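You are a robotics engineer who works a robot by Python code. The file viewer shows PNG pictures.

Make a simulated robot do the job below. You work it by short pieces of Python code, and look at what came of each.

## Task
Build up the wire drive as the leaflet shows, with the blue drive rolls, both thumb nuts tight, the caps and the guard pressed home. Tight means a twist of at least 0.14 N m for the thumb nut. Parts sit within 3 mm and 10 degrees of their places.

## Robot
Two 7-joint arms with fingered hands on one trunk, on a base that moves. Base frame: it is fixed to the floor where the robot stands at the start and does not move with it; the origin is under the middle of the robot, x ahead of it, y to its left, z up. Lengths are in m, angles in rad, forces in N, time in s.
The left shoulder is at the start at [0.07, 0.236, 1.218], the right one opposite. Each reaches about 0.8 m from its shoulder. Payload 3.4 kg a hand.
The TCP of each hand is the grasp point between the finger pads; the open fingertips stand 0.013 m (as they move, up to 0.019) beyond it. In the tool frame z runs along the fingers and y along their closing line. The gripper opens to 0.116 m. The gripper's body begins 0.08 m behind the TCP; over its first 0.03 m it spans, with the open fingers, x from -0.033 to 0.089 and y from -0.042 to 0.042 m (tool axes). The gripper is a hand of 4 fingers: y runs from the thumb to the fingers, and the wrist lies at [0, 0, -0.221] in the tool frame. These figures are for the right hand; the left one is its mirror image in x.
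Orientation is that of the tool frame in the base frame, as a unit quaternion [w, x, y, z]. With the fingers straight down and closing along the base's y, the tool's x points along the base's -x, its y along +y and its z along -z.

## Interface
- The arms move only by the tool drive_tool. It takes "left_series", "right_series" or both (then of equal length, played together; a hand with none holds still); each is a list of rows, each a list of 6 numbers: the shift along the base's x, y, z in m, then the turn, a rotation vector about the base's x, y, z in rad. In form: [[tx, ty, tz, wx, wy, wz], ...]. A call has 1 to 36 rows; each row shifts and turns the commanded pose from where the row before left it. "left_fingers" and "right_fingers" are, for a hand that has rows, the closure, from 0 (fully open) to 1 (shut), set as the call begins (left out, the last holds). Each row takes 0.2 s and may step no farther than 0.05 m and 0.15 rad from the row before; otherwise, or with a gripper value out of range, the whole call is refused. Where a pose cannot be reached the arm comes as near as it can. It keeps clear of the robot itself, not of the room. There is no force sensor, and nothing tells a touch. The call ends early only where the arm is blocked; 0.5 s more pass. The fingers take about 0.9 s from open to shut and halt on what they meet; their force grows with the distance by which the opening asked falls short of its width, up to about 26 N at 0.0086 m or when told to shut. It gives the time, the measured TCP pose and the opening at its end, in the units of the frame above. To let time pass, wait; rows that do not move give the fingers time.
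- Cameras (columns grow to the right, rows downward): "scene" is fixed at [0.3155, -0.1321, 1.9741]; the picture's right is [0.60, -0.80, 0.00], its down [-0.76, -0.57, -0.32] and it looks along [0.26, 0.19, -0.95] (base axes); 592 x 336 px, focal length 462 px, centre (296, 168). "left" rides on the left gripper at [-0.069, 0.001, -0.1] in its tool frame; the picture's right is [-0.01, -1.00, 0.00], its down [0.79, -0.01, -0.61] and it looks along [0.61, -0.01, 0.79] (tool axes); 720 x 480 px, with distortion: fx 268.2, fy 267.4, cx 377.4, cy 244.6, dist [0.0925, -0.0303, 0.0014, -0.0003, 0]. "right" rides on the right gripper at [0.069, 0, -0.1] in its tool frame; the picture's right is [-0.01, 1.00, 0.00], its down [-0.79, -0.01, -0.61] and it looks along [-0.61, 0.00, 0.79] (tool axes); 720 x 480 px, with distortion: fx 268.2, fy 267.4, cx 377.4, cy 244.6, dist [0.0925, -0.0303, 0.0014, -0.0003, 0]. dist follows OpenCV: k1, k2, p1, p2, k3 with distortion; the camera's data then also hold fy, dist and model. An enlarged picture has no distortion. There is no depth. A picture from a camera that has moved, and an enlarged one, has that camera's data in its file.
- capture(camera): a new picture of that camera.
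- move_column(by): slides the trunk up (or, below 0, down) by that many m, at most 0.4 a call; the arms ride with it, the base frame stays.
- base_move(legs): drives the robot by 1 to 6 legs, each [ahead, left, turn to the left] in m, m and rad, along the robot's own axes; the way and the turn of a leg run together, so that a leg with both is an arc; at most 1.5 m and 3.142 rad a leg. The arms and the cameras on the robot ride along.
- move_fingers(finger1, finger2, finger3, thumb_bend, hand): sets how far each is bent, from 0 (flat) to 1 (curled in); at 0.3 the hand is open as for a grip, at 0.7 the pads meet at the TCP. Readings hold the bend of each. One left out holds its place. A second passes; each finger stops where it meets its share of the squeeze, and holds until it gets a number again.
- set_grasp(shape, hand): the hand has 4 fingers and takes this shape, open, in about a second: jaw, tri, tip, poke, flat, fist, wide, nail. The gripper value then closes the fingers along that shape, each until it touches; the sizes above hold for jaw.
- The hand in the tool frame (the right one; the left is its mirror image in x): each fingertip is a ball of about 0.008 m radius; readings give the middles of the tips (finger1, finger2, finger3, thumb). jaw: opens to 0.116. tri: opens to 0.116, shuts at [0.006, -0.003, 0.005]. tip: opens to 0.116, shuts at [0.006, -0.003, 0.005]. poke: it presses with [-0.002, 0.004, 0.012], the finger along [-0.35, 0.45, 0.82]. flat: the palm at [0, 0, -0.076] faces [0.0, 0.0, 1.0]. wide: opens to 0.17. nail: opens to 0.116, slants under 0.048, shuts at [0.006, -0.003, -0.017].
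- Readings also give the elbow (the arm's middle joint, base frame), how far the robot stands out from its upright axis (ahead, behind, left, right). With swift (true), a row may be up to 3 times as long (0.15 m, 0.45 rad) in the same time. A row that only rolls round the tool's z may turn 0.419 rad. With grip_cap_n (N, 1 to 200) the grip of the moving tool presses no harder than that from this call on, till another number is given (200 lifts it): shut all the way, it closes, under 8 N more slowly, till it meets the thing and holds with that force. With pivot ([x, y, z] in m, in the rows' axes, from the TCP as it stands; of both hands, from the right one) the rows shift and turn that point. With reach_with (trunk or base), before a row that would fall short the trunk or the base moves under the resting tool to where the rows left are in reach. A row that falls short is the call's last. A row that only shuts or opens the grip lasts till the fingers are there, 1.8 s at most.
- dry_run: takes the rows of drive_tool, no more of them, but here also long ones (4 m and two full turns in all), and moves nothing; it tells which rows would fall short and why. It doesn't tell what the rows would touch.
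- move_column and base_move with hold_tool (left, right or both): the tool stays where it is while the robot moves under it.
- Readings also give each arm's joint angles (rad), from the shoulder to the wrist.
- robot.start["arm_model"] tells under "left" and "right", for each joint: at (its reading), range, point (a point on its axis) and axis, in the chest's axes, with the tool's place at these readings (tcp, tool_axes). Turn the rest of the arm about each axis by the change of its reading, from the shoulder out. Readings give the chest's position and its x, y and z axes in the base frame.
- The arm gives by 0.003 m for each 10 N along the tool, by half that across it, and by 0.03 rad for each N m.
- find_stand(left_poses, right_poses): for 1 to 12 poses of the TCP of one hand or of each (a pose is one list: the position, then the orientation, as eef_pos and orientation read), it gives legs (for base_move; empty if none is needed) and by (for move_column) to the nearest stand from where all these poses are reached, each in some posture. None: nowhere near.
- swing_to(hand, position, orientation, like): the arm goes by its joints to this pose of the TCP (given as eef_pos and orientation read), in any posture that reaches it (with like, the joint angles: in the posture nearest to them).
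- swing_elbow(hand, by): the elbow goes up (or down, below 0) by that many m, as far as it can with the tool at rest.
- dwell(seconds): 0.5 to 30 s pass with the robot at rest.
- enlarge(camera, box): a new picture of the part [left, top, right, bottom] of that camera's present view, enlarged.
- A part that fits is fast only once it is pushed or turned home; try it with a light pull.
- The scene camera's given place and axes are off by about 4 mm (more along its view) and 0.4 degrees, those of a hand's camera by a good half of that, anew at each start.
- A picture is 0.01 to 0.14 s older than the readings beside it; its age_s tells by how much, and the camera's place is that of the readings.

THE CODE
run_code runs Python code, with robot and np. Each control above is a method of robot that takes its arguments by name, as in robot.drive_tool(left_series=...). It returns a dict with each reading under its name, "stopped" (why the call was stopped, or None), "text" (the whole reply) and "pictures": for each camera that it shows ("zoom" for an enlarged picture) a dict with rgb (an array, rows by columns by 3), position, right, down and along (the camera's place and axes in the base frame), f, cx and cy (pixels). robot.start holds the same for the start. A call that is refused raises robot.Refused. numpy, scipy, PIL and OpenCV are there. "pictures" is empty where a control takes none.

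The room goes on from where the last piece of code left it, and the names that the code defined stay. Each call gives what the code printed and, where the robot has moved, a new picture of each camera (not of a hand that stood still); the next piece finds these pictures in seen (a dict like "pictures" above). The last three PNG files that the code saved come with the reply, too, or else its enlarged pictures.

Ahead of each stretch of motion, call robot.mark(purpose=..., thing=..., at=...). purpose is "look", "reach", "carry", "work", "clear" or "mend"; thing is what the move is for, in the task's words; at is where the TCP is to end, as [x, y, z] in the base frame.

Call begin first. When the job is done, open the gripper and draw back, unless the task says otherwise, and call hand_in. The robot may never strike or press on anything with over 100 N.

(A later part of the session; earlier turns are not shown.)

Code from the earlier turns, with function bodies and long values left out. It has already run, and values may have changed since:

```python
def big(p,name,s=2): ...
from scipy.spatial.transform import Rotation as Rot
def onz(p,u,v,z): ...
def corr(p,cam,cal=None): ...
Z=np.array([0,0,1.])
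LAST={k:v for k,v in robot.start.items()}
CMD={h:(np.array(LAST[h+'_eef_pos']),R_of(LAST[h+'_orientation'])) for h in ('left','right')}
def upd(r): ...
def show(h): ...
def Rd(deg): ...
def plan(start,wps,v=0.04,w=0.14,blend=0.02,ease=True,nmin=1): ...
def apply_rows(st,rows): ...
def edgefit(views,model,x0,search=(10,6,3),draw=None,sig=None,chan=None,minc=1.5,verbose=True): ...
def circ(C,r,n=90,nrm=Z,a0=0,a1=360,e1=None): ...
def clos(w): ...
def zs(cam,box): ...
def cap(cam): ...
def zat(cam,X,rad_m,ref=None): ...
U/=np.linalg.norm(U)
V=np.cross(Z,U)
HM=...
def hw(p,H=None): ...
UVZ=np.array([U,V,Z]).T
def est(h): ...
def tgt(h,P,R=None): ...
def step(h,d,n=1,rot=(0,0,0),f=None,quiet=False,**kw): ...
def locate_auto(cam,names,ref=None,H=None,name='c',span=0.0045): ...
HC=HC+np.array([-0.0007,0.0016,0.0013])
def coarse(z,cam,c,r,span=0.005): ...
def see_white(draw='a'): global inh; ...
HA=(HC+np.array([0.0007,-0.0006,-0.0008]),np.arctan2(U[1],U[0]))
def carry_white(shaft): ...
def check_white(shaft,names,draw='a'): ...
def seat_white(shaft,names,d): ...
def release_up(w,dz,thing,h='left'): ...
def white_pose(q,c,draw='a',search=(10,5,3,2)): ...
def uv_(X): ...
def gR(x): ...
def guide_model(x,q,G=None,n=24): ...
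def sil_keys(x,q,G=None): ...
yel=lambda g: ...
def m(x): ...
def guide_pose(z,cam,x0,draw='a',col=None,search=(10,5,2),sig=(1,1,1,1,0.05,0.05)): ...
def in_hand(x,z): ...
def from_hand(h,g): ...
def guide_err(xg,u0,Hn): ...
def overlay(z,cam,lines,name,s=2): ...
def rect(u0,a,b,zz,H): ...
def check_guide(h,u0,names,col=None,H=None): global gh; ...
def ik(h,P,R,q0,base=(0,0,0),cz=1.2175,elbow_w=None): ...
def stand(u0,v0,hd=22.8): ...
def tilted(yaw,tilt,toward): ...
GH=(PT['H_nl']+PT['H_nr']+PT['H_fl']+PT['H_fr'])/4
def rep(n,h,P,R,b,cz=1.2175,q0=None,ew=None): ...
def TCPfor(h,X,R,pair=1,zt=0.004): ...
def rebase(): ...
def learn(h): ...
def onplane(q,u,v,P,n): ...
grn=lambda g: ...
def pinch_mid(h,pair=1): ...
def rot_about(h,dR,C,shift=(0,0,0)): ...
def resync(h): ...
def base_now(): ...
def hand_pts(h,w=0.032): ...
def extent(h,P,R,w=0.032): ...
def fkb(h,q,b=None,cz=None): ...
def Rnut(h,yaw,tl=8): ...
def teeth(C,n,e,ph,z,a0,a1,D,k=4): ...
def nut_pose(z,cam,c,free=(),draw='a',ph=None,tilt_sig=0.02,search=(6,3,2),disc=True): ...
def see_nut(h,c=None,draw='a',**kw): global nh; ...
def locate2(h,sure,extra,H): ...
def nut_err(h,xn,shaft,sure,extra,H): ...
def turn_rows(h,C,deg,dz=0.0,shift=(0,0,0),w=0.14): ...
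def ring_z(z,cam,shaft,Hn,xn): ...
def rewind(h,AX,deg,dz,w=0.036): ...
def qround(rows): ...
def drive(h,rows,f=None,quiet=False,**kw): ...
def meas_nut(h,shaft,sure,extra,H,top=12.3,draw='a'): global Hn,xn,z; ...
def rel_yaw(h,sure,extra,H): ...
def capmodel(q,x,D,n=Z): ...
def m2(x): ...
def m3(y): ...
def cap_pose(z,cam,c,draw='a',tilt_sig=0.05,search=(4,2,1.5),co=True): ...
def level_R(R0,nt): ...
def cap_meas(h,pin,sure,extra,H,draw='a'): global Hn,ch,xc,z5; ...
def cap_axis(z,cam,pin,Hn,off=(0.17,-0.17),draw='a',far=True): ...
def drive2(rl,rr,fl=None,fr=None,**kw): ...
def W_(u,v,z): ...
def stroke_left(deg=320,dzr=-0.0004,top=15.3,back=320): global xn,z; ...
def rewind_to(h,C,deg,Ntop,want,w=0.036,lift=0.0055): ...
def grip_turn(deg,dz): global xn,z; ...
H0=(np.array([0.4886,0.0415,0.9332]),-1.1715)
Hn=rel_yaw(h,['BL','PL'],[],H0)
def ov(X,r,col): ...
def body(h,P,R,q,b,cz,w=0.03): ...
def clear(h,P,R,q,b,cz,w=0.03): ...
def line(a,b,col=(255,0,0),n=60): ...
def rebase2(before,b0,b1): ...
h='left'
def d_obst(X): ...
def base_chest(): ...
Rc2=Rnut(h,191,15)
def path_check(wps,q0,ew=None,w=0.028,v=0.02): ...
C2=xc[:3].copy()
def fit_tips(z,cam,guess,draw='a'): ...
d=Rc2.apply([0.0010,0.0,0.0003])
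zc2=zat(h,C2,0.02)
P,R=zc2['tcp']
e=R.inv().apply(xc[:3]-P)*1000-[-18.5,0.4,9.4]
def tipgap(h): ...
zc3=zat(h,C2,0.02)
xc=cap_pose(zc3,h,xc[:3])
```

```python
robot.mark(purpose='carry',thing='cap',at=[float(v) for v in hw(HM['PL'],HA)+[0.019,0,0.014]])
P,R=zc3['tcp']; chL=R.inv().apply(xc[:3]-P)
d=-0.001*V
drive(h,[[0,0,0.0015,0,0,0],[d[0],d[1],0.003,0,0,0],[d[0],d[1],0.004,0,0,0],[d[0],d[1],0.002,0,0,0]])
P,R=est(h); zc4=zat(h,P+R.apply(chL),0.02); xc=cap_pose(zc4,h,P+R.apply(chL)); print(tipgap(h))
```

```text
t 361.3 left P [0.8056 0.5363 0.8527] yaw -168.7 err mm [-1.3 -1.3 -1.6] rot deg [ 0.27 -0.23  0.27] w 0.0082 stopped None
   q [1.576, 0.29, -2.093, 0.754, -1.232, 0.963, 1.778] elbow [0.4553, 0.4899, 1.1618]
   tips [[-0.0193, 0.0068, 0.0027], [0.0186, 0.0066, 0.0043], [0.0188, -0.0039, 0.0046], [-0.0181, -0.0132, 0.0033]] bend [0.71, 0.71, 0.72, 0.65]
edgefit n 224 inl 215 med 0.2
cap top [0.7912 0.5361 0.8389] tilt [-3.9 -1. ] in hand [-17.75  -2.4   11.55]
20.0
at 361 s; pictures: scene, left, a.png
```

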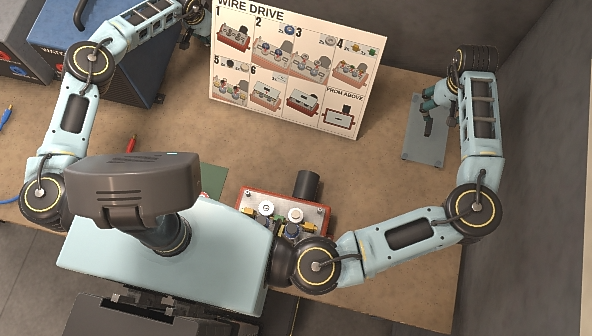

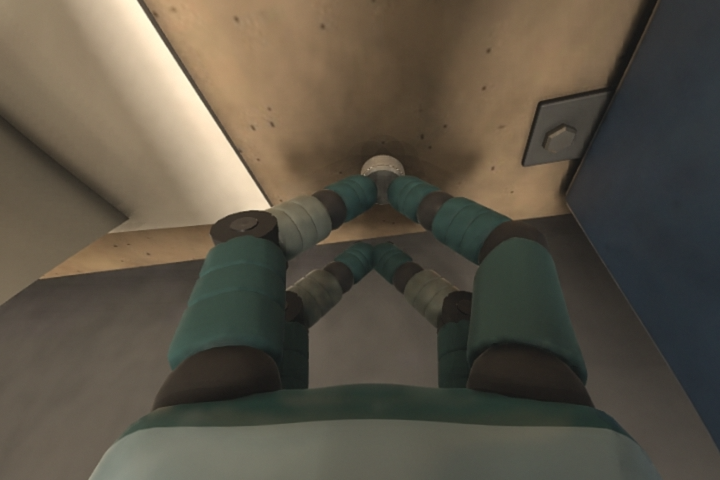

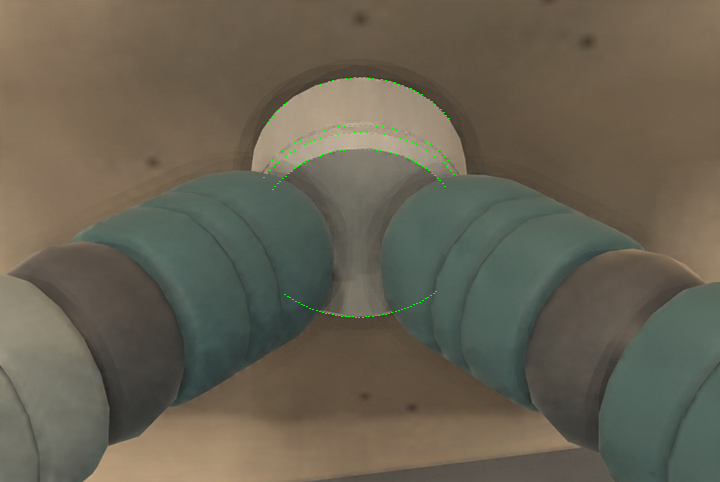

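```python
P,R=zc4['tcp']; n=np.array([xc[3],xc[4],1.]); n/=np.linalg.norm(n); chL=(R.inv().apply(xc[:3]-P),R.inv().apply(n)); print(chL)
pg=zs('right',[200,0,560,260]); big(pg,'a',2); qg=corr(pg,'right')
ph_=zat('right',GH,0.035); big(ph_,'b',1.5)
psk=zat('right',W_(0.426,0.732,0.83),0.022); big(psk,'c',1.2)
```

```text
(array([-0.0177, -0.0024,  0.0115]), array([ 0.1935,  0.0019, -0.9811]))
at 361 s; pictures: a.png, b.png, c.png
```

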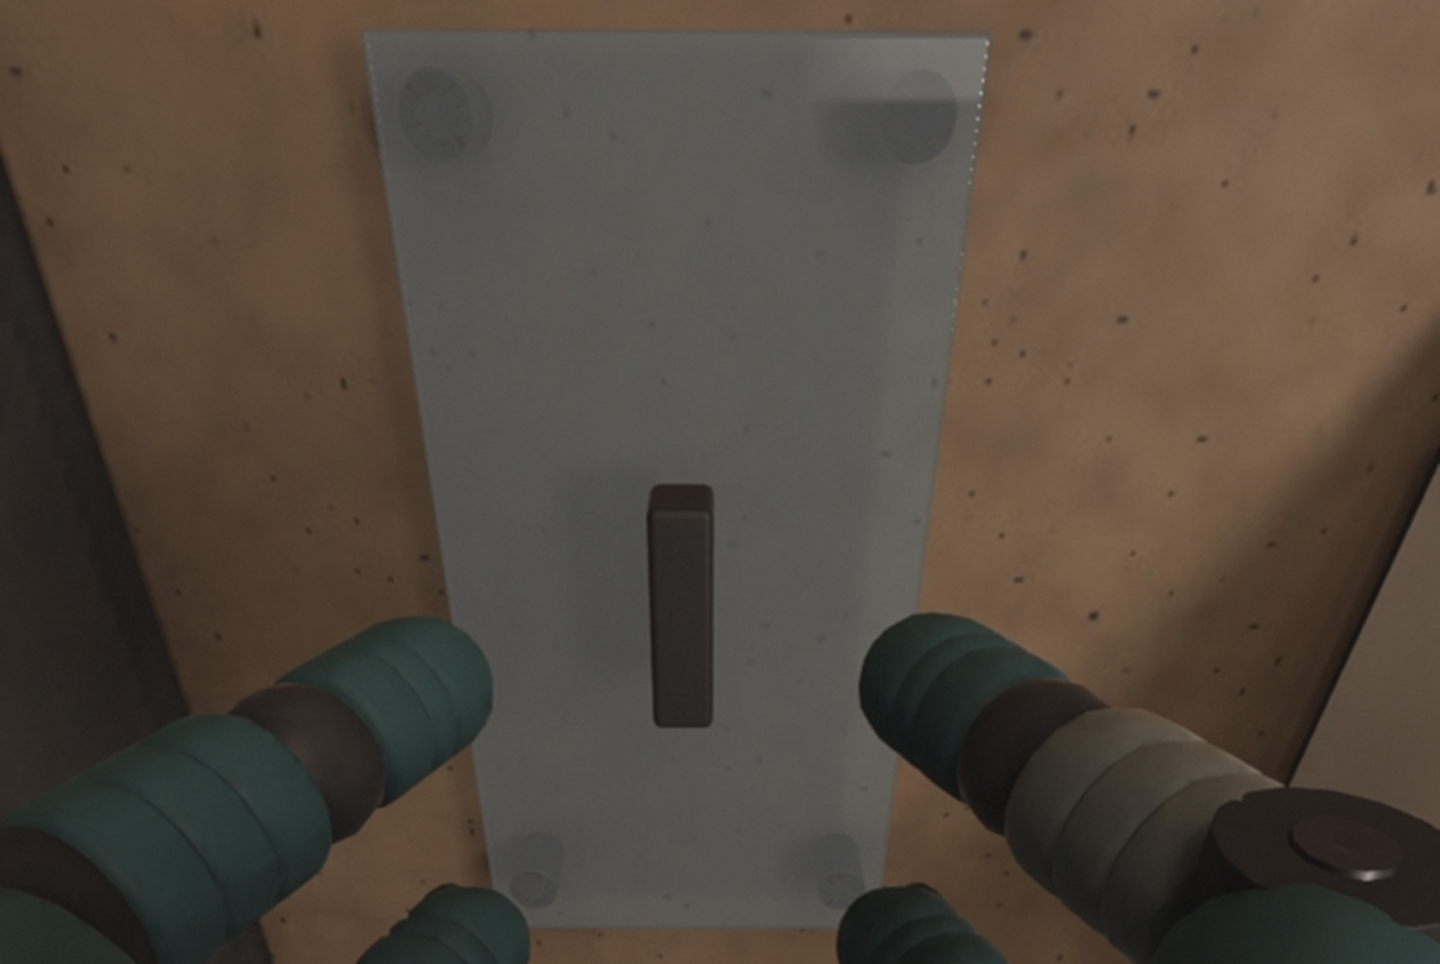

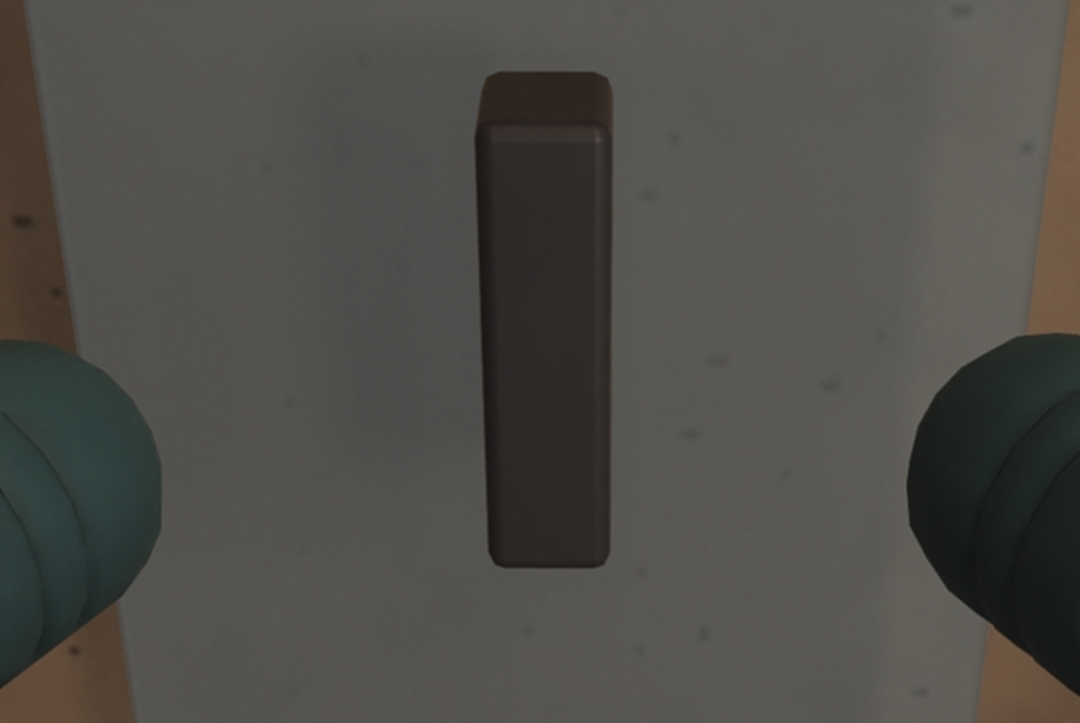

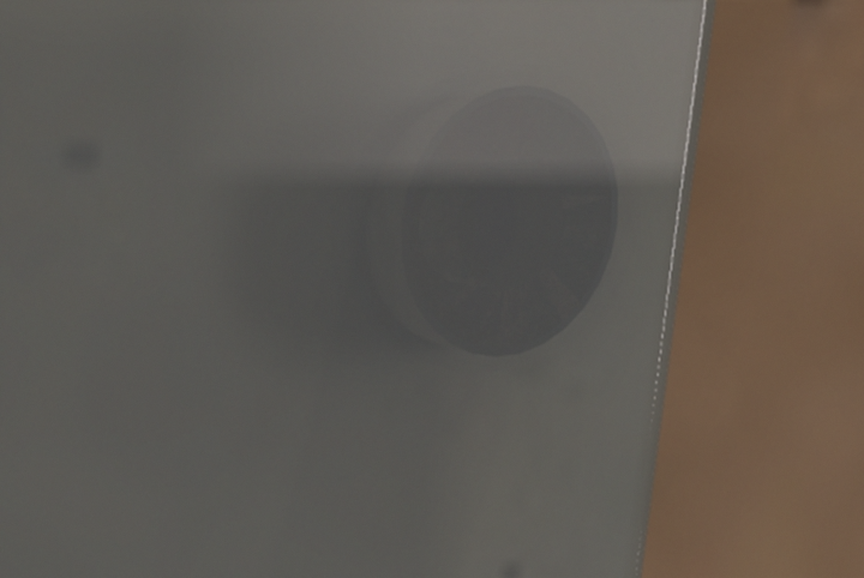

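```python
GD=dict(L=0.200,W=0.111,rs=0.007,zs=-0.003,Lh=0.050,Wh=0.012,Hh=0.021)
def gframe(x):  # centre of plate top, angle of the long axis, tilts
    return np.array(x[:3]),Rot.from_rotvec([x[4],x[5],0])*Rot.from_euler('z',x[3])
def seg(a,b,n): return np.linspace(a,b,n)
def gmodel(x,D,parts):
    C,R=gframe(x); M=[]; T=lambda A: C+R.apply(np.array(A,float)); L,Wd=D['L']/2,D['W']/2
    for p_ in parts:
        if p_[0]=='end': M.append((T(seg((p_[1]*L,p_[2]*Wd,-0.001),(p_[1]*L,p_[3]*Wd,-0.001),30)),0))
        if p_[0]=='side': M.append((T(seg((p_[2]*L,p_[1]*Wd,-0.001),(p_[3]*L,p_[1]*Wd,-0.001),30)),0))
        if p_[0]=='sock': M.append((circ(T((p_[1]*0.088,p_[2]*0.044,D['zs'])),D['rs'],40,R.apply(Z),p_[3],p_[4],R.apply([1,0,0])),0))
        if p_[0]=='hside': M.append((T(seg((-0.8*D['Lh']/2,p_[1]*D['Wh']/2,D['Hh']-0.0015),(0.8*D['Lh']/2,p_[1]*D['Wh']/2,D['Hh']-0.0015),20)),0))
        if p_[0]=='hend': M.append((T(seg((p_[1]*D['Lh']/2,-0.003,p_[2]*(D['Hh']-0.001)),(p_[1]*D['Lh']/2,0.003,p_[2]*(D['Hh']-0.001)),12)),0))
    return M
parts=[('end',-1,-0.9,0.9),('end',1,-0.7,0.7),('side',1,-0.95,-0.1),('side',-1,-0.95,-0.1),('side',1,0.45,0.7),('side',-1,0.45,0.7),('sock',-1,1,0,360),('sock',-1,-1,0,360),('sock',1,1,-110,110),('sock',1,-1,-110,110)]
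# start from the corners seen
cs=[onz(qg,u/2,v/2,0.8395) for u,v in [(365,31),(990,34),(497,928),(880,928)]]; print([uv_(c_).round(4) for c_ in cs])
c0=np.mean(cs,0); ks=['L','W','rs']
def m(x): D=dict(GD); D.update(zip(ks,x[6:])); return gmodel(x,D,parts)
xg=edgefit([qg],m,np.r_[c0,np.radians(22.9),0,0,[GD[k] for k in ks]],search=(8,4,2),draw='a',minc=0.3,sig=[1,1,1,1,0.004,0.004,1,1,1]); print(xg,np.degrees(xg[3]),uv_(xg[:3]))
GD.update(zip(ks,xg[6:]))
qh=corr(ph_,'right')
def m(y): D=dict(GD); D.update(Lh=y[0],Wh=y[1],Hh=y[2]); x=xg[:6].copy(); x[:3]+=y[3]*U; return gmodel(x,D,[('hside',1),('hside',-1),('hend',1,1),('hend',-1,0),('hend',-1,1)])
y=edgefit([qh],m,[0.05,0.012,0.021,0],search=(12,5,3),draw='b',minc=0.3); print(y)
```

```text
[array([0.5209, 0.7167, 0.8395]), array([0.4117, 0.7169, 0.8395]), array([0.5225, 0.917 , 0.8395]), array([0.4107, 0.9171, 0.8395])]
edgefit n 339 inl 319 med 0.16
[ 0.9337 -0.1135  0.8414  0.3959 -0.0022  0.0023  0.1996  0.1096  0.0068] 22.681274113602182 [0.4667 0.8166 0.8414]
edgefit n 76 inl 76 med 0.11
[0.0491 0.0138 0.0199 0.0001]
at 361 s; pictures: a.png, b.png
```

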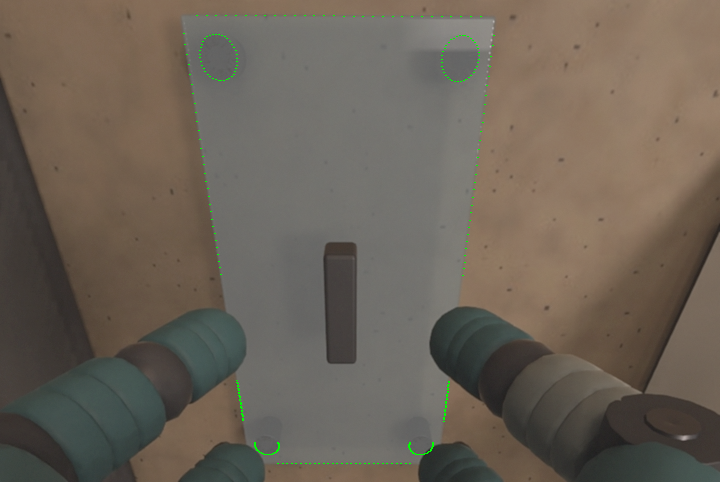

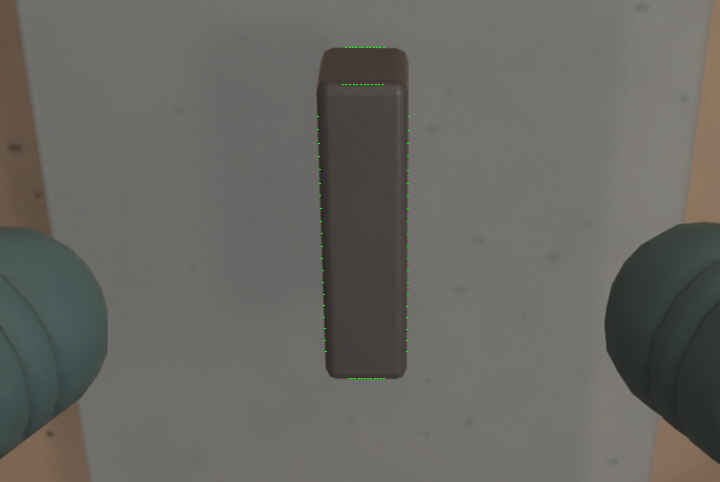

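```python
GD.update(L=0.2,W=0.11,rs=0.0069,Lh=0.0493,Wh=0.0139,Hh=0.020)
h='left'; b=base_chest(); cz=LAST['chest position'][2]
wl=[tgt(h,W_(-0.188,0.946,0.872),Rc2),tgt(h,W_(-0.197,0.922,0.905),Rnut(h,196,15)),tgt(h,W_(-0.1995,0.875,0.97),Rnut(h,199,15)),tgt(h,W_(-0.195,0.80,1.025),Rnut(h,195,14)),tgt(h,W_(-0.13,0.72,1.02),Rnut(h,185,11))]
rl=path_check(wl,LAST['left_joint angles'],w=0.01,v=0.018); print(len(rl))
Rg=Rd(22.7); Pgd=np.array([0.9337,-0.1135,0.8605])
wr=[tgt('right',Pgd+[0,0,0.045],Rg),tgt('right',Pgd,Rg)]
rr=plan(CMD['right'],wr,0.012,0.1,0.02); print(len(rr))
print(robot.dry_run(left_series=qround(rl))['text'][:60]); print(robot.dry_run(right_series=qround(rr))['text'][:200])
q,ep,er,Wp=ik('right',Pgd,Rg,LAST['right_joint angles'],b,cz); print(q.round(2),clear('right',Pgd,Rg,q,b,cz))
```

```text
[-0.185  0.951  0.861] q3 -2.09 q4 0.77 err 0.0 elbz 1.166 [19, 21, 15, 13]
[-0.19   0.944  0.876] q3 -2.11 q4 0.88 err 0.0 elbz 1.181 [27, 17, 21, 21]
[-0.194  0.934  0.89 ] q3 -2.13 q4 0.99 err 0.0 elbz 1.196 [29, 14, 27, 31]
[-0.196  0.924  0.904] q3 -2.15 q4 1.09 err 0.0 elbz 1.209 [32, 11, 36, 41]
[-0.198  0.914  0.918] q3 -2.16 q4 1.18 err 0.0 elbz 1.222 [20, 10, 45, 51]
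[-0.199  0.904  0.932] q3 -2.17 q4 1.26 err 0.0 elbz 1.233 [11, 10, 55, 62]
[-0.199  0.894  0.946] q3 -2.17 q4 1.33 err 0.0 elbz 1.243 [8, 10, 63, 72]
[-0.2    0.884  0.96 ] q3 -2.18 q4 1.40 err 0.0 elbz 1.252 [8, 9, 56, 82]
[-0.2    0.872  0.972] q3 -2.18 q4 1.47 err 0.0 elbz 1.261 [8, 9, 49, 94]
[-0.199  0.858  0.983] q3 -2.18 q4 1.54 err 0.0 elbz 1.267 [17, 10, 45, 108]
[-0.198  0.844  0.993] q3 -2.18 q4 1.60 err 0.0 elbz 1.273 [32, 10, 40, 121]
[-0.197  0.83   1.004] q3 -2.18 q4 1.67 err 0.0 elbz 1.278 [44, 11, 33, 135]
[-0.196  0.816  1.014] q3 -2.18 q4 1.73 err 0.0 elbz 1.283 [58, 12, 29, 149]
[-0.192  0.801  1.022] q3 -2.17 q4 1.79 err 0.0 elbz 1.286 [67, 15, 31, 164]
[-0.184  0.787  1.024] q3 -2.17 q4 1.84 err 0.0 elbz 1.289 [73, 24, 40, 177]
[-0.173  0.773  1.023] q3 -2.16 q4 1.89 err 0.0 elbz 1.291 [79, 34, 50, 189]
[-0.162  0.76   1.022] q3 -2.15 q4 1.94 err 0.0 elbz 1.293 [87, 45, 61, 201]
[-0.151  0.747  1.021] q3 -2.15 q4 1.98 err 0.0 elbz 1.295 [96, 55, 71, 212]
[-0.14   0.733  1.02 ] q3 -2.14 q4 2.02 err 0.0 elbz 1.297 [104, 66, 82, 224]
[-0.133  0.725  1.02 ] q3 -2.13 q4 2.05 err 0.0 elbz 1.299 [110, 72, 89, 231]
[-0.131  0.722  1.02 ] q3 -2.13 q4 2.06 err 0.0 elbz 1.299 [112, 75, 92, 234]
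21
12
every row is in reach
left fingertips at the last pose, as n
every row is in reach
right fingertips at the last pose, as now bent (base frame): [[0.904, -0.095, 0.855], [0.939, -0.081, 0.855], [0.961, -0.132, 0.856], [0.926, -0.147, 0.855]]
[ 1.54  1.02 -1.84  1.13 -1.46  1.3   1.68] {'leaf': 107, 'cool': 678, 'knob': 701, 'wall': 124, 'foot': 123, 'rwall': 75}
at 361 s; pictures: scene
```

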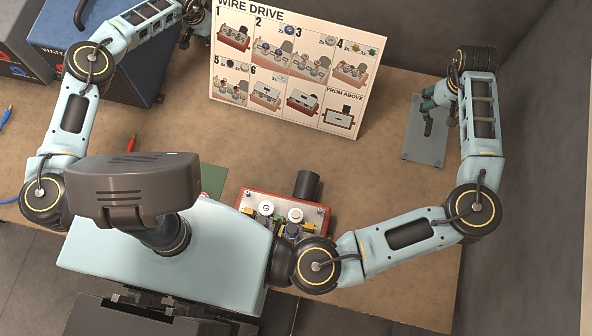

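```python
drive('left',rl); learn('left')
P,R=est('left'); zc4=zat('left',P+R.apply(chL[0]),0.02); xc=cap_pose(zc4,'left',P+R.apply(chL[0]),draw='b'); print(tipgap('left'))
robot.mark(purpose='reach',thing='guard',at=[float(v) for v in Pgd])
drive('right',rr,f=clos(0.030))
ph_=zat('right',xg[:3]+[0,0,0.012],0.035); qh=corr(ph_,'right')
def m(y): x=xg[:6].copy(); x[:4]=y; return gmodel(x,GD,[('hside',1),('hside',-1),('hend',1,1),('hend',-1,0),('hend',-1,1)])
y=edgefit([qh],m,xg[:4],search=(14,6,3),draw='a',minc=0.3); P,R=ph_['tcp']; print(y,np.degrees(y[3]),'plate top in hand',R.inv().apply(y[:3]-P)*1000)
```

```text
t 366.8 left P [0.6124 0.3982 1.018 ] yaw -174.8 err mm [-2.2 -2.  -1.6] rot deg [ 0.19 -0.03  0.2 ] w 0.0081 stopped None
   q [2.229, 0.785, -2.084, 2.058, -1.325, 1.223, 2.405] elbow [0.3228, 0.5665, 1.2918]
   tips [[-0.0193, 0.0068, 0.0027], [0.0186, 0.0066, 0.0043], [0.0188, -0.0039, 0.0046], [-0.018, -0.0118, 0.0033]] bend [0.71, 0.71, 0.72, 0.65]
edgefit n 219 inl 202 med 0.28
cap top [0.5975 0.4003 1.0046] tilt [-9.9 -2.1] in hand [-17.93  -2.81  11.7 ]
18.599999999999998
t 369.5 right P [ 0.9352 -0.1136  0.8587] yaw 22.6 err mm [ 1.5 -0.1 -1.8] rot deg [ 0.34  0.07 -0.1 ] w 0.0303 stopped None
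   q [1.527, 1.012, -1.813, 1.114, -1.464, 1.306, 1.674] elbow [0.659, -0.2321, 1.158]
   tips [[0.0186, 0.0233, 0.005], [-0.018, 0.0227, 0.0045], [-0.0193, -0.0228, 0.0036], [0.0188, -0.023, 0.005]] bend [0.59, 0.6, 0.6, 0.6]
edgefit n 76 inl 66 med 0.21
[ 0.9336 -0.1147  0.8419  0.3956] 22.663850521776258 plate top in hand [ 0.5468 -1.0735 18.644 ]
at 370 s; pictures: scene, right, left, b.png, a.png
```

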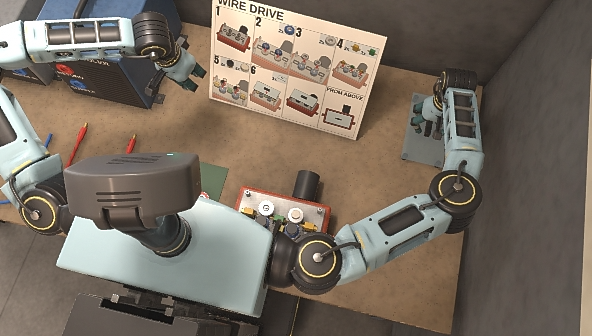

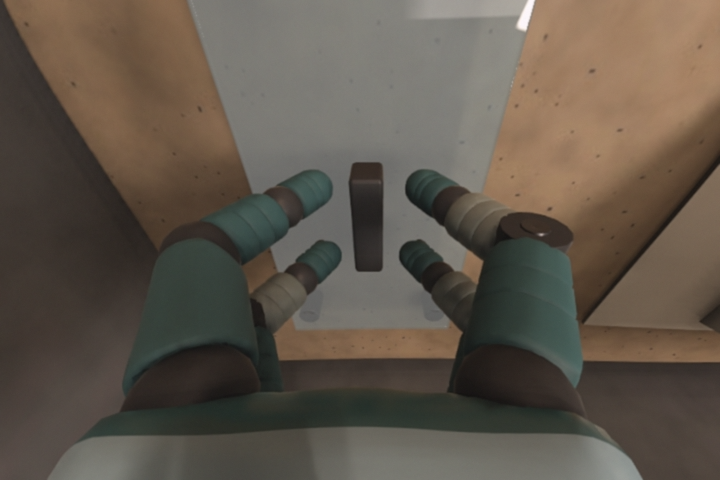

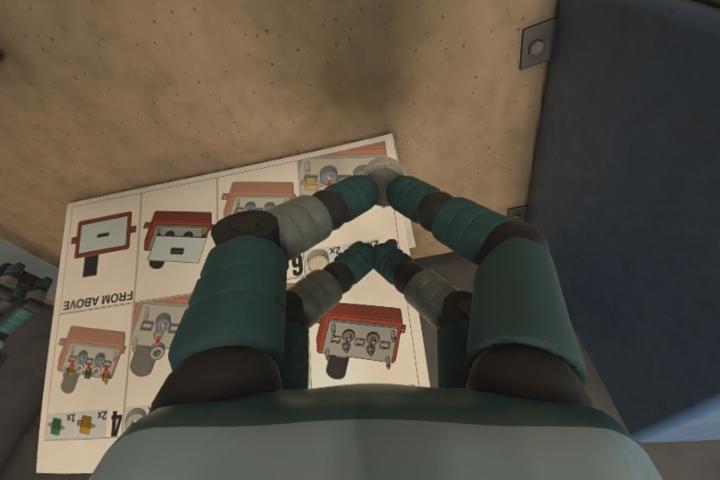

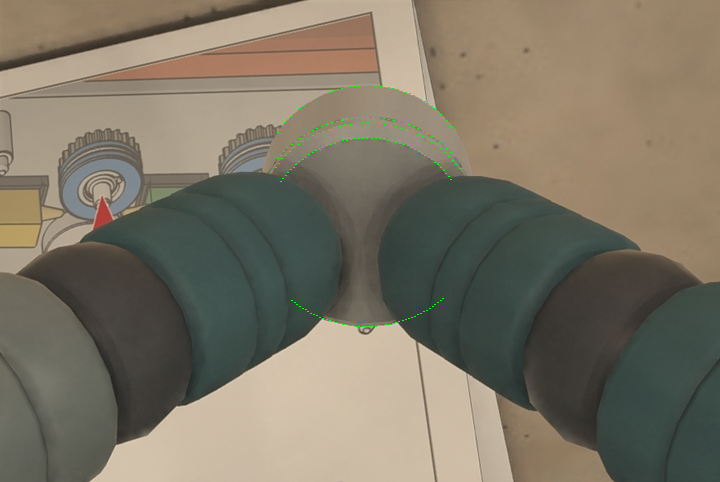

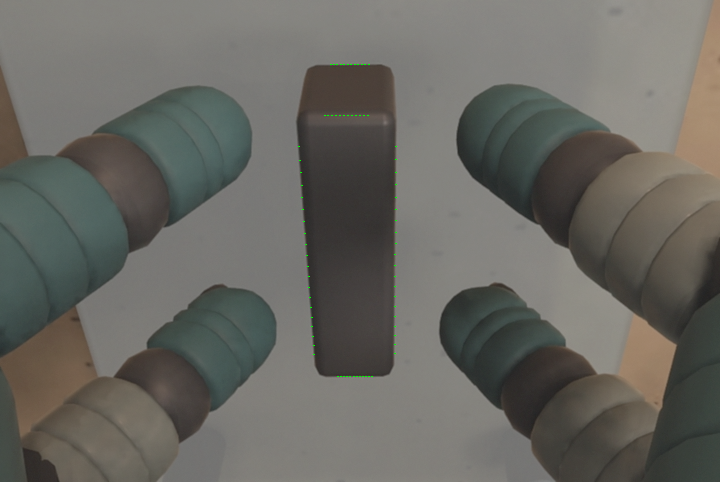

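```python
P,R=zc4['tcp']; n=np.array([xc[3],xc[4],1.]); n/=np.linalg.norm(n); chL=(R.inv().apply(xc[:3]-P),R.inv().apply(n)); print(chL)
h='right'
step(h,Rg.apply([0.0003,-0.0009,0.0019]),quiet=True)
drive(h,[[0]*6],f=1.0,grip_cap_n=200)
def guard_pose(cam,x0,parts,box=None,draw='a',search=(8,4,2),ts=0.02,views=None):
    views=views or [zs(cam,box or [160,0,590,345])]
    qs=[corr(v_,cam) for v_ in views]
    x=edgefit(qs,lambda x:gmodel(x,GD,parts),x0,search=search,draw=draw,minc=0.3,sig=[1,1,1,1,ts,ts])
    P,R=views[0]['tcp']; C,Rg_=gframe(x); gh=(R.inv().apply(C-P),R.inv()*Rg_)
    print('guard',x[:3],'ang',np.degrees(x[3]).round(2),'tilt',np.degrees(x[4:6]).round(2),'in hand',(gh[0]*1000).round(2),np.degrees((gh[1]*Rd(0)).as_rotvec()).round(2)); return x,gh
gp=[('end',1,-0.75,0.75),('side',1,-0.85,-0.3),('side',-1,-0.85,-0.3),('sock',1,1,-110,110),('sock',1,-1,-110,110),('hend',-1,0),('hend',1,1)]
xg2,gh=guard_pose(h,np.r_[y,0,0],gp)
```

```text
(array([-0.0179, -0.0028,  0.0117]), array([ 0.0198,  0.0185, -0.9996]))
t 371.6 right P [ 0.9328 -0.1158  0.8578] yaw 22.6 err mm [-1.  -1.4 -0.8] rot deg [ 0.36 -0.05 -0.1 ] w 0.009 stopped None
   q [1.522, 1.014, -1.813, 1.114, -1.464, 1.299, 1.672] elbow [0.6558, -0.2292, 1.1594]
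   tips [[0.0187, 0.0144, 0.0047], [-0.0191, 0.0133, 0.0038], [-0.0196, -0.0108, 0.0039], [0.0197, -0.0111, 0.0043]] bend [0.67, 0.67, 0.68, 0.67]
edgefit n 184 inl 168 med 0.26
guard [ 0.9337 -0.1139  0.8426] ang 22.67 tilt [0.14 0.33] in hand [-0.08  0.47 16.03] [-0.11  0.36 -0.  ]
at 372 s; pictures: scene, right, a.png
```

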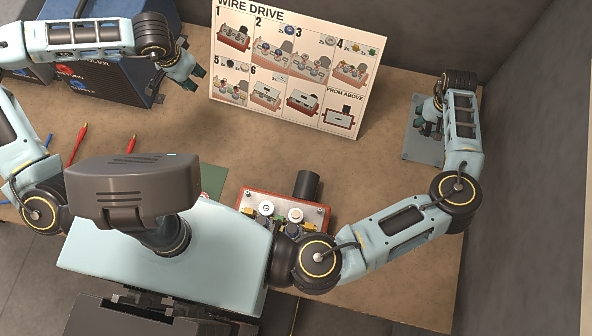

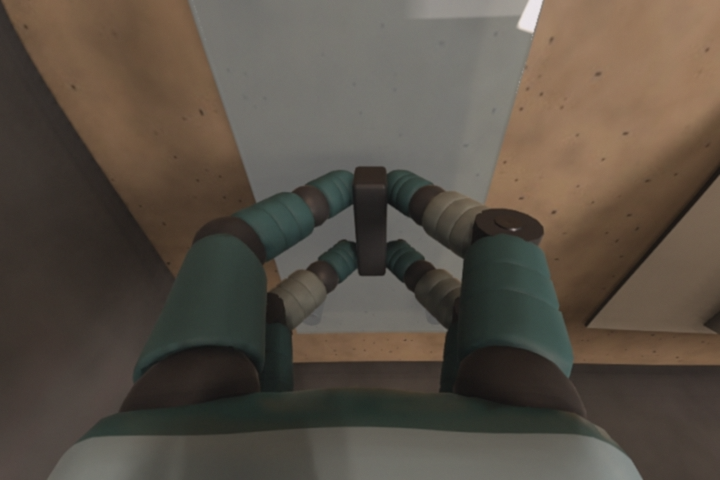

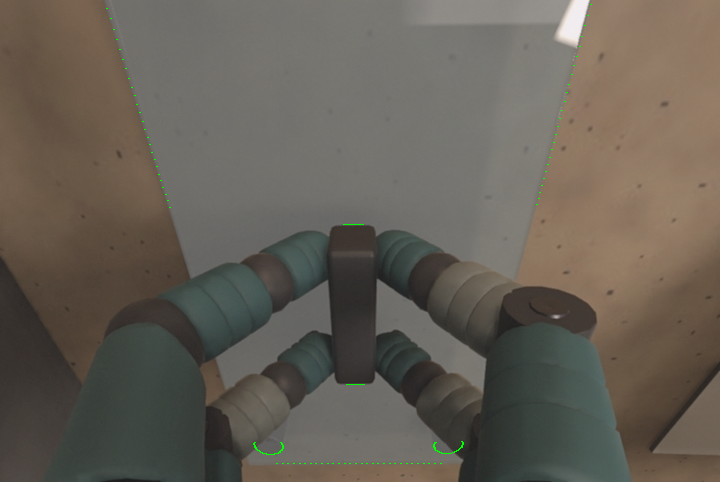

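```python
robot.mark(purpose='carry',thing='guard',at=[float(v) for v in HC+[0,0,0.028]])
rows=[[0,0,0.003,0,0,0],[0,0,0.008,0,0,0],[0,0,0.015,0,0,0]]+[[*(-0.004*U+[0,0,0.024]),0,0,0]]*4+[[*(-0.002*U+[0,0,0.012]),0,0,0],[0,0,0.004,0,0,0]]
drive(h,rows); learn(h)
def g_guess(h,gh):
    P,R=est(h); Rg_=R*gh[1]; ex=Rg_.apply([1,0,0]); a=np.arctan2(ex[1],ex[0]); t=(Rg_*Rot.from_euler('z',-a)).as_rotvec(); return np.r_[P+R.apply(gh[0]),a,t[:2]]
xg2,gh=guard_pose(h,g_guess(h,gh),gp)
```

```text
t 374.0 right P [ 0.9263 -0.0988  0.9953] yaw 22.6 err mm [-0.5 -1.  -1.3] rot deg [ 0.36 -0.05 -0.1 ] w 0.0096 stopped None
   q [1.77, 1.047, -1.733, 1.216, -1.48, 1.609, 1.747] elbow [0.6527, -0.2381, 1.2046]
   tips [[0.0187, 0.0144, 0.0047], [-0.0191, 0.0133, 0.0038], [-0.0196, -0.0108, 0.0039], [0.0197, -0.0111, 0.0043]] bend [0.67, 0.67, 0.68, 0.67]
edgefit n 183 inl 172 med 0.37
guard [ 0.9266 -0.0979  0.9804] ang 22.37 tilt [-0.27 -0.2 ] in hand [-0.17  0.33 15.54] [0.48 0.05 0.29]
at 374 s; pictures: scene, right, a.png
```

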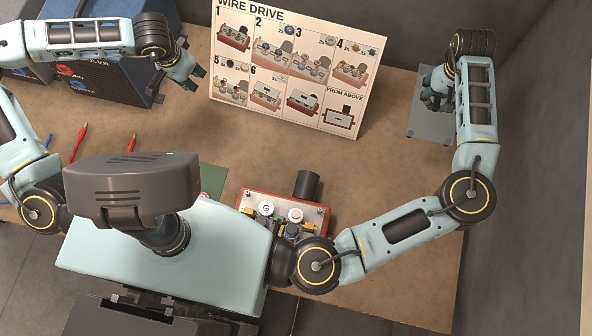

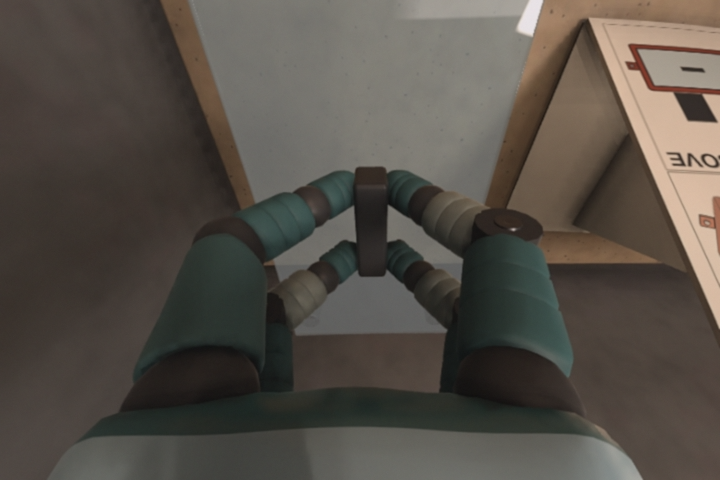

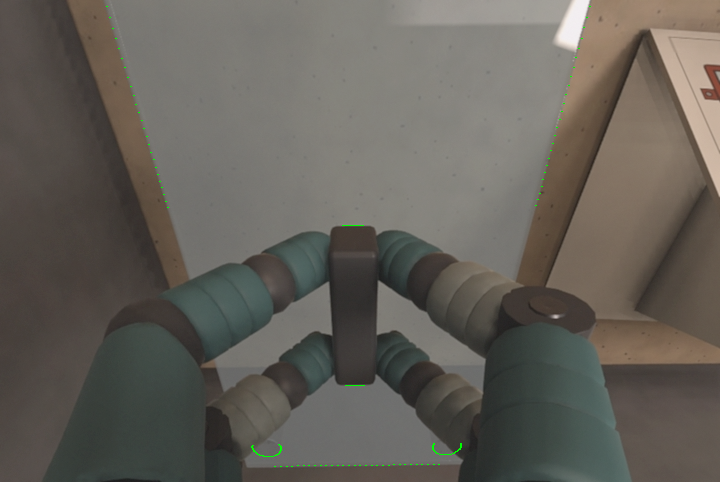

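```python
b=base_chest(); cz=LAST['chest position'][2]; print(uv_(np.array([b[0],b[1],0])),np.degrees(b[2]))
for back in (0.19,0.21,0.23):
    b2=(b[0]-back*np.cos(b[2]),b[1]-back*np.sin(b[2]),b[2]); print('back',back)
    for yw in (170,180,190):
        R_=level_R(Rnut('left',yw,2),chL[1]); P_=hw(HM['PL'],HA)+[0,0,0.003]-R_.apply(chL[0])
        rep('PL %d'%yw,'left',P_,R_,b2,cz,[1.9,0.0,-2.0,1.6,-1.3,1.2,2.7])
    rep('guard','right',HC+[0,0,0.027],Rd(112.8),b2,cz,[1.75,0.9,-1.75,2.2,-1.5,1.4,1.2])
```

```text
[0.0186 0.2775 0.    ] 23.427290939950865
back 0.19
PL 170     [ 1.83 -0.1  -1.9   1.4  -1.24  1.25  2.39] err 0.0 mm 0.0 deg elbow uvz [-0.165  0.418  1.238]
PL 180     [ 1.85 -0.1  -1.92  1.4  -1.23  1.24  2.56] err 0.0 mm 0.0 deg elbow uvz [-0.165  0.417  1.241]
PL 190     [ 1.86 -0.09 -1.93  1.41 -1.22  1.23  2.74] err 0.0 mm 0.0 deg elbow uvz [-0.166  0.416  1.244]
guard      [ 1.77  0.82 -1.76  2.16 -1.48  1.46  1.33] err 0.0 mm 0.0 deg elbow uvz [0.435 0.365 1.213]
back 0.21
PL 170     [ 1.81 -0.12 -1.9   1.31 -1.23  1.27  2.33] err 0.0 mm 0.0 deg elbow uvz [-0.16   0.398  1.232]
PL 180     [ 1.82 -0.11 -1.92  1.31 -1.22  1.26  2.5 ] err 0.0 mm 0.0 deg elbow uvz [-0.161  0.398  1.235]
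PL 190     [ 1.84 -0.11 -1.93  1.32 -1.21  1.25  2.67] err 0.0 mm 0.0 deg elbow uvz [-0.162  0.397  1.238]
guard      [ 1.76  0.8  -1.76  2.08 -1.47  1.47  1.28] err 0.0 mm 0.0 deg elbow uvz [0.43  0.35  1.212]
back 0.23
PL 170     [ 1.79 -0.14 -1.9   1.21 -1.23  1.29  2.25] err 0.0 mm 0.0 deg elbow uvz [-0.154  0.378  1.225]
PL 180     [ 1.8  -0.14 -1.92  1.21 -1.22  1.28  2.42] err 0.0 mm 0.0 deg elbow uvz [-0.155  0.378  1.228]
PL 190     [ 1.81 -0.13 -1.93  1.22 -1.2   1.27  2.6 ] err 0.0 mm 0.0 deg elbow uvz [-0.156  0.378  1.231]
guard      [ 1.76  0.77 -1.76  2.   -1.47  1.47  1.23] err 0.0 mm 0.0 deg elbow uvz [0.424 0.335 1.212]
at 374 s; pictures: none, as the robot has not moved
```

```python
robot.mark(purpose='carry',thing='cap',at=[float(v) for v in hw(HM['PL'],HA)+[0.018,0,0.015]])
r=upd(robot.base_move(legs=[[-0.195,0,0]])); print(r['stopped']); rebase(); show('left'); show('right')
b=base_chest(); cz=LAST['chest position'][2]; print(uv_(np.array([b[0],b[1],0])),np.degrees(b[2]))
P,R=est('left'); zc4=zat('left',P+R.apply(chL[0]),0.02); xc=cap_pose(zc4,'left',P+R.apply(chL[0]),draw='b'); print(tipgap('left'))
P,R=zc4['tcp']; n=np.array([xc[3],xc[4],1.]); n/=np.linalg.norm(n); chL=(R.inv().apply(xc[:3]-P),R.inv().apply(n)); print(chL)
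xg2,gh=guard_pose('right',g_guess('right',gh),gp)
```

```text
None
t 376.3 left P [0.4338 0.3226 1.0173] yaw -174.3 err mm [0. 0. 0.] rot deg [0. 0. 0.] w 0.0081 stopped None
   q [2.222, 0.784, -2.089, 2.059, -1.335, 1.215, 2.41] elbow [0.1413, 0.4893, 1.2956]
   tips [[-0.0193, 0.0068, 0.0027], [0.0186, 0.0066, 0.0043], [0.0188, -0.0039, 0.0046], [-0.018, -0.0118, 0.0033]] bend [0.71, 0.71, 0.72, 0.65]
t 376.3 right P [ 0.7513 -0.1705  0.9951] yaw 23.2 err mm [0. 0. 0.] rot deg [0. 0. 0.] w 0.0096 stopped None
   q [1.77, 1.045, -1.733, 1.213, -1.48, 1.609, 1.745] elbow [0.4793, -0.3136, 1.2014]
   tips [[0.0194, 0.0129, 0.0041], [-0.0189, 0.0119, 0.0042], [-0.0196, -0.0108, 0.0039], [0.0197, -0.0111, 0.0043]] bend [0.67, 0.67, 0.68, 0.67]
[0.0206 0.0839 0.    ] 23.79669293859653
edgefit n 221 inl 209 med 0.27
cap top [0.4191 0.3241 1.001 ] tilt [-9.4 -2.3] in hand [-17.37  -2.87  13.24]
18.599999999999998
(array([-0.0174, -0.0029,  0.0132]), array([ 0.0269,  0.0201, -0.9994]))
edgefit n 183 inl 175 med 0.32
guard [ 0.7514 -0.17    0.9794] ang 22.94 tilt [-0.39 -0.03] in hand [-0.29  0.33 15.72] [0.53 0.2  0.18]
at 376 s; pictures: scene, right, left, b.png, a.png
```

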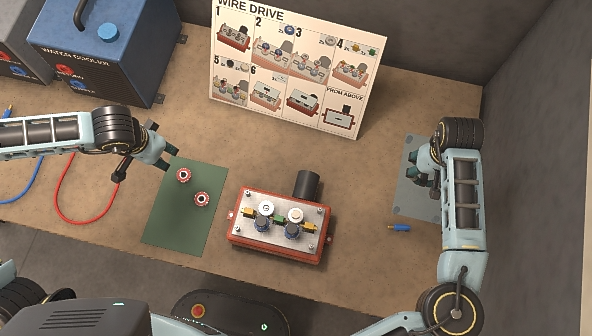

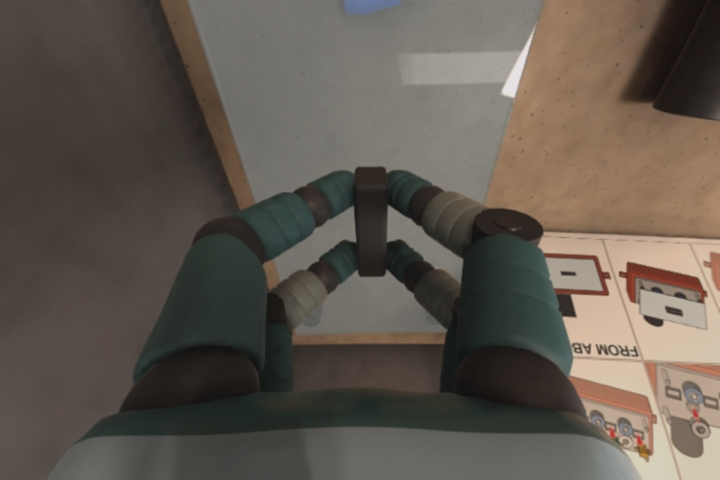

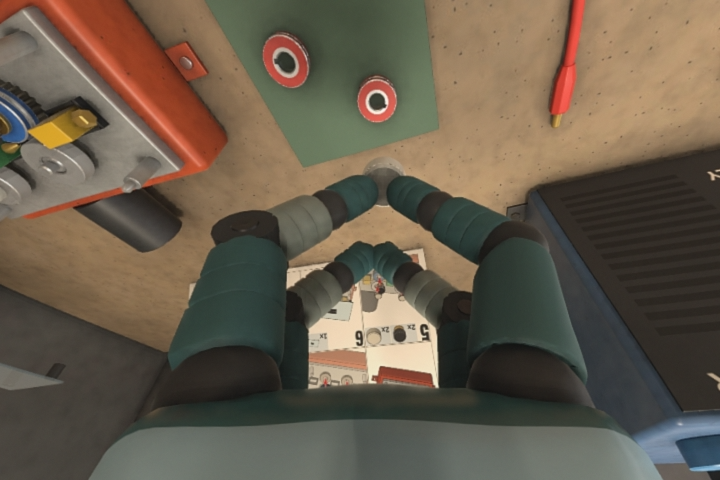

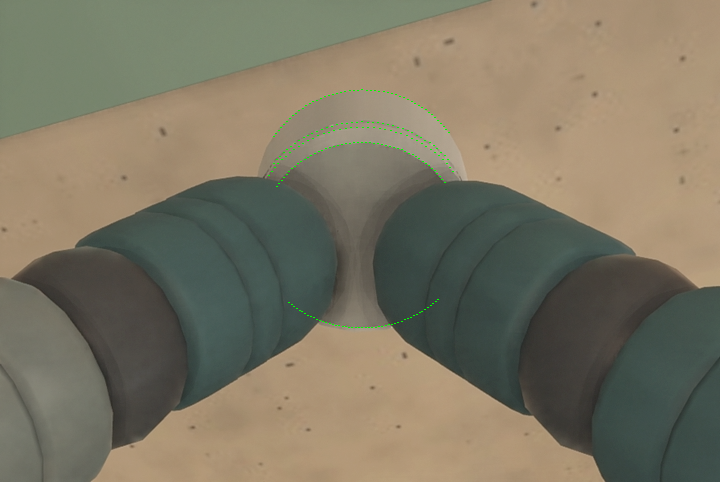

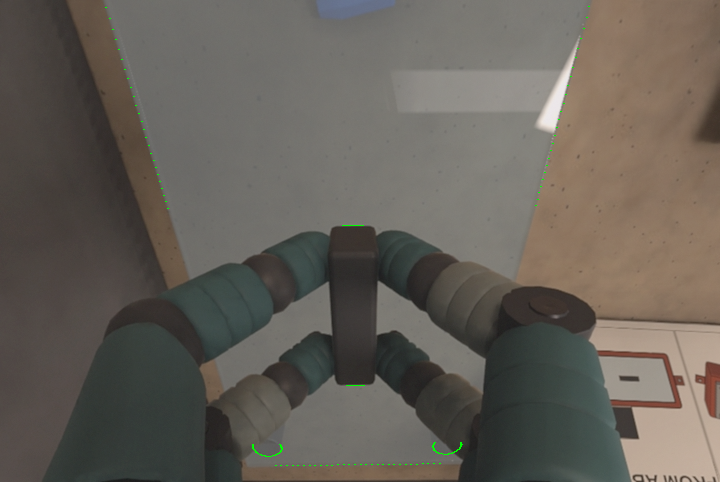

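```python
h='left'; ch=(np.array([-0.0178,-0.0028,0.0117]),chL[1])
Rq=level_R(Rnut(h,183,2),ch[1])
PLtop=hw(HM['PL'],H0); Ph=PLtop+[0,0,0.010+0.007]-Rq.apply(ch[0]); print(Ph)
wps=[tgt(h,Ph+[0,0,0.04]-0.025*U,Rq),tgt(h,Ph+[0,0,0.018],Rq),tgt(h,Ph,Rq)]
rows=plan(CMD[h],wps,0.026,0.1,0.02); print(len(rows))
S=CMD[h]; out=[]
for r_ in rows:
    S=apply_rows(S,[r_]); out.append((S[0]+S[1].apply(ch[0])-HC)@UVZ*1000-[0,0,10])
print(np.round(out))
txt=robot.dry_run(left_series=qround(rows))['text']; print(txt[:60]); assert txt.startswith('every row')
assert min(o[2] for o in out if o[0]<-55)>15
drive(h,rows); learn(h)
big(cap(h),'b',1)
```

```text
[0.5097 0.0804 0.951 ]
13
[[-275.   44.   59.]
 [-251.   41.   56.]
 [-227.   38.   53.]
 [-202.   36.   51.]
 [-178.   33.   48.]
 [-154.   30.   46.]
 [-129.   27.   43.]
 [-105.   25.   41.]
 [ -81.   22.   38.]
 [ -57.   20.   32.]
 [ -39.   19.   16.]
 [ -34.   19.    2.]
 [ -34.   19.   -4.]]
every row is in reach
left fingertips at the last pose, as n
t 379.4 left P [0.51   0.0811 0.9533] yaw -177.0 err mm [0.3 0.7 2.3] rot deg [-0.04  0.08 -0.04] w 0.009 stopped None
   q [1.908, -0.105, -1.93, 1.393, -1.168, 1.23, 2.585] elbow [0.3097, 0.3101, 1.2561]
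   tips [[-0.019, 0.0067, 0.0023], [0.0194, 0.0081, 0.0038], [0.0186, -0.0052, 0.0043], [-0.019, -0.0135, 0.0035]] bend [0.71, 0.7, 0.72, 0.65]
at 379 s; pictures: scene, left, b.png
```

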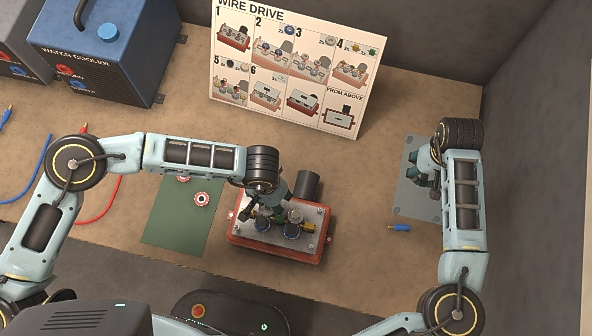

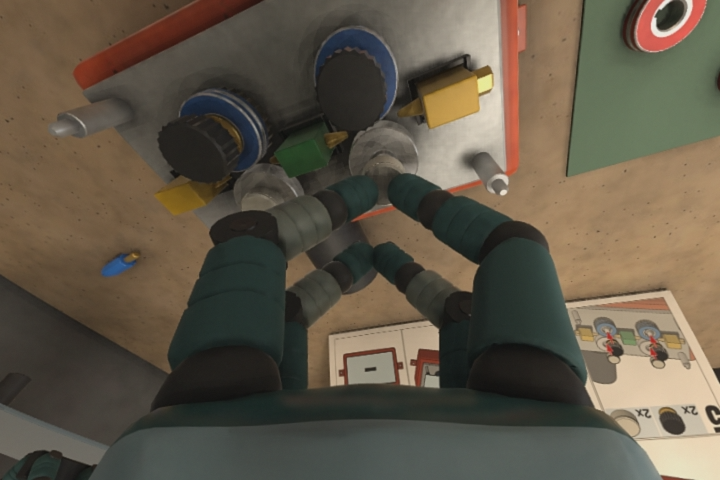

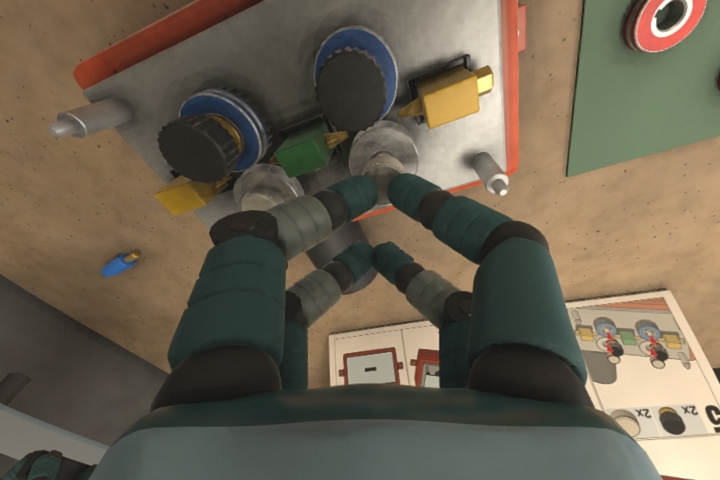

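```python
e=cap_meas(h,'PL',['BL','FR'],[],H0)
_=locate_auto(h,['BL','FR'],None,Hn)
zn=zat(h,hw(HM['DL'],Hn)+[0,0,0.012],0.022); xn2=nut_pose(zn,h,hw(HM['DL'],Hn)+[0,0,0.0127],tilt_sig=0.003,draw='b'); print('nut check',(xn2[:3]-hw(HM['DL'],Hn))@UVZ*1000)
```

```text
edgefit n 217 inl 201 med 0.28
cap top [0.4916 0.0827 0.9402] tilt [0.5 1.9] in hand [-18.45  -3.09  11.42]
locate: dC [ 1.29 -1.74 -0.99] dang -0.0 tilt [-0.  0.] res [0. 0.]
cap bottom minus pin top (u,v,z) [-0.2  -0.7   9.74] tilt (u,v) [-1.6  1.2]
locate: dC [ 1.3  -1.75 -1.01] dang -0.0 tilt [-0.  0.] res [0. 0.]
edgefit n 215 inl 190 med 0.15
nut top [0.4573 0.0676 0.9383] tilt deg [ 0.15 -0.09] phase 2.3 {}
nut check [ 0.0604  0.0507 12.7685]
at 379 s; pictures: a.png, c.png, b.png
```

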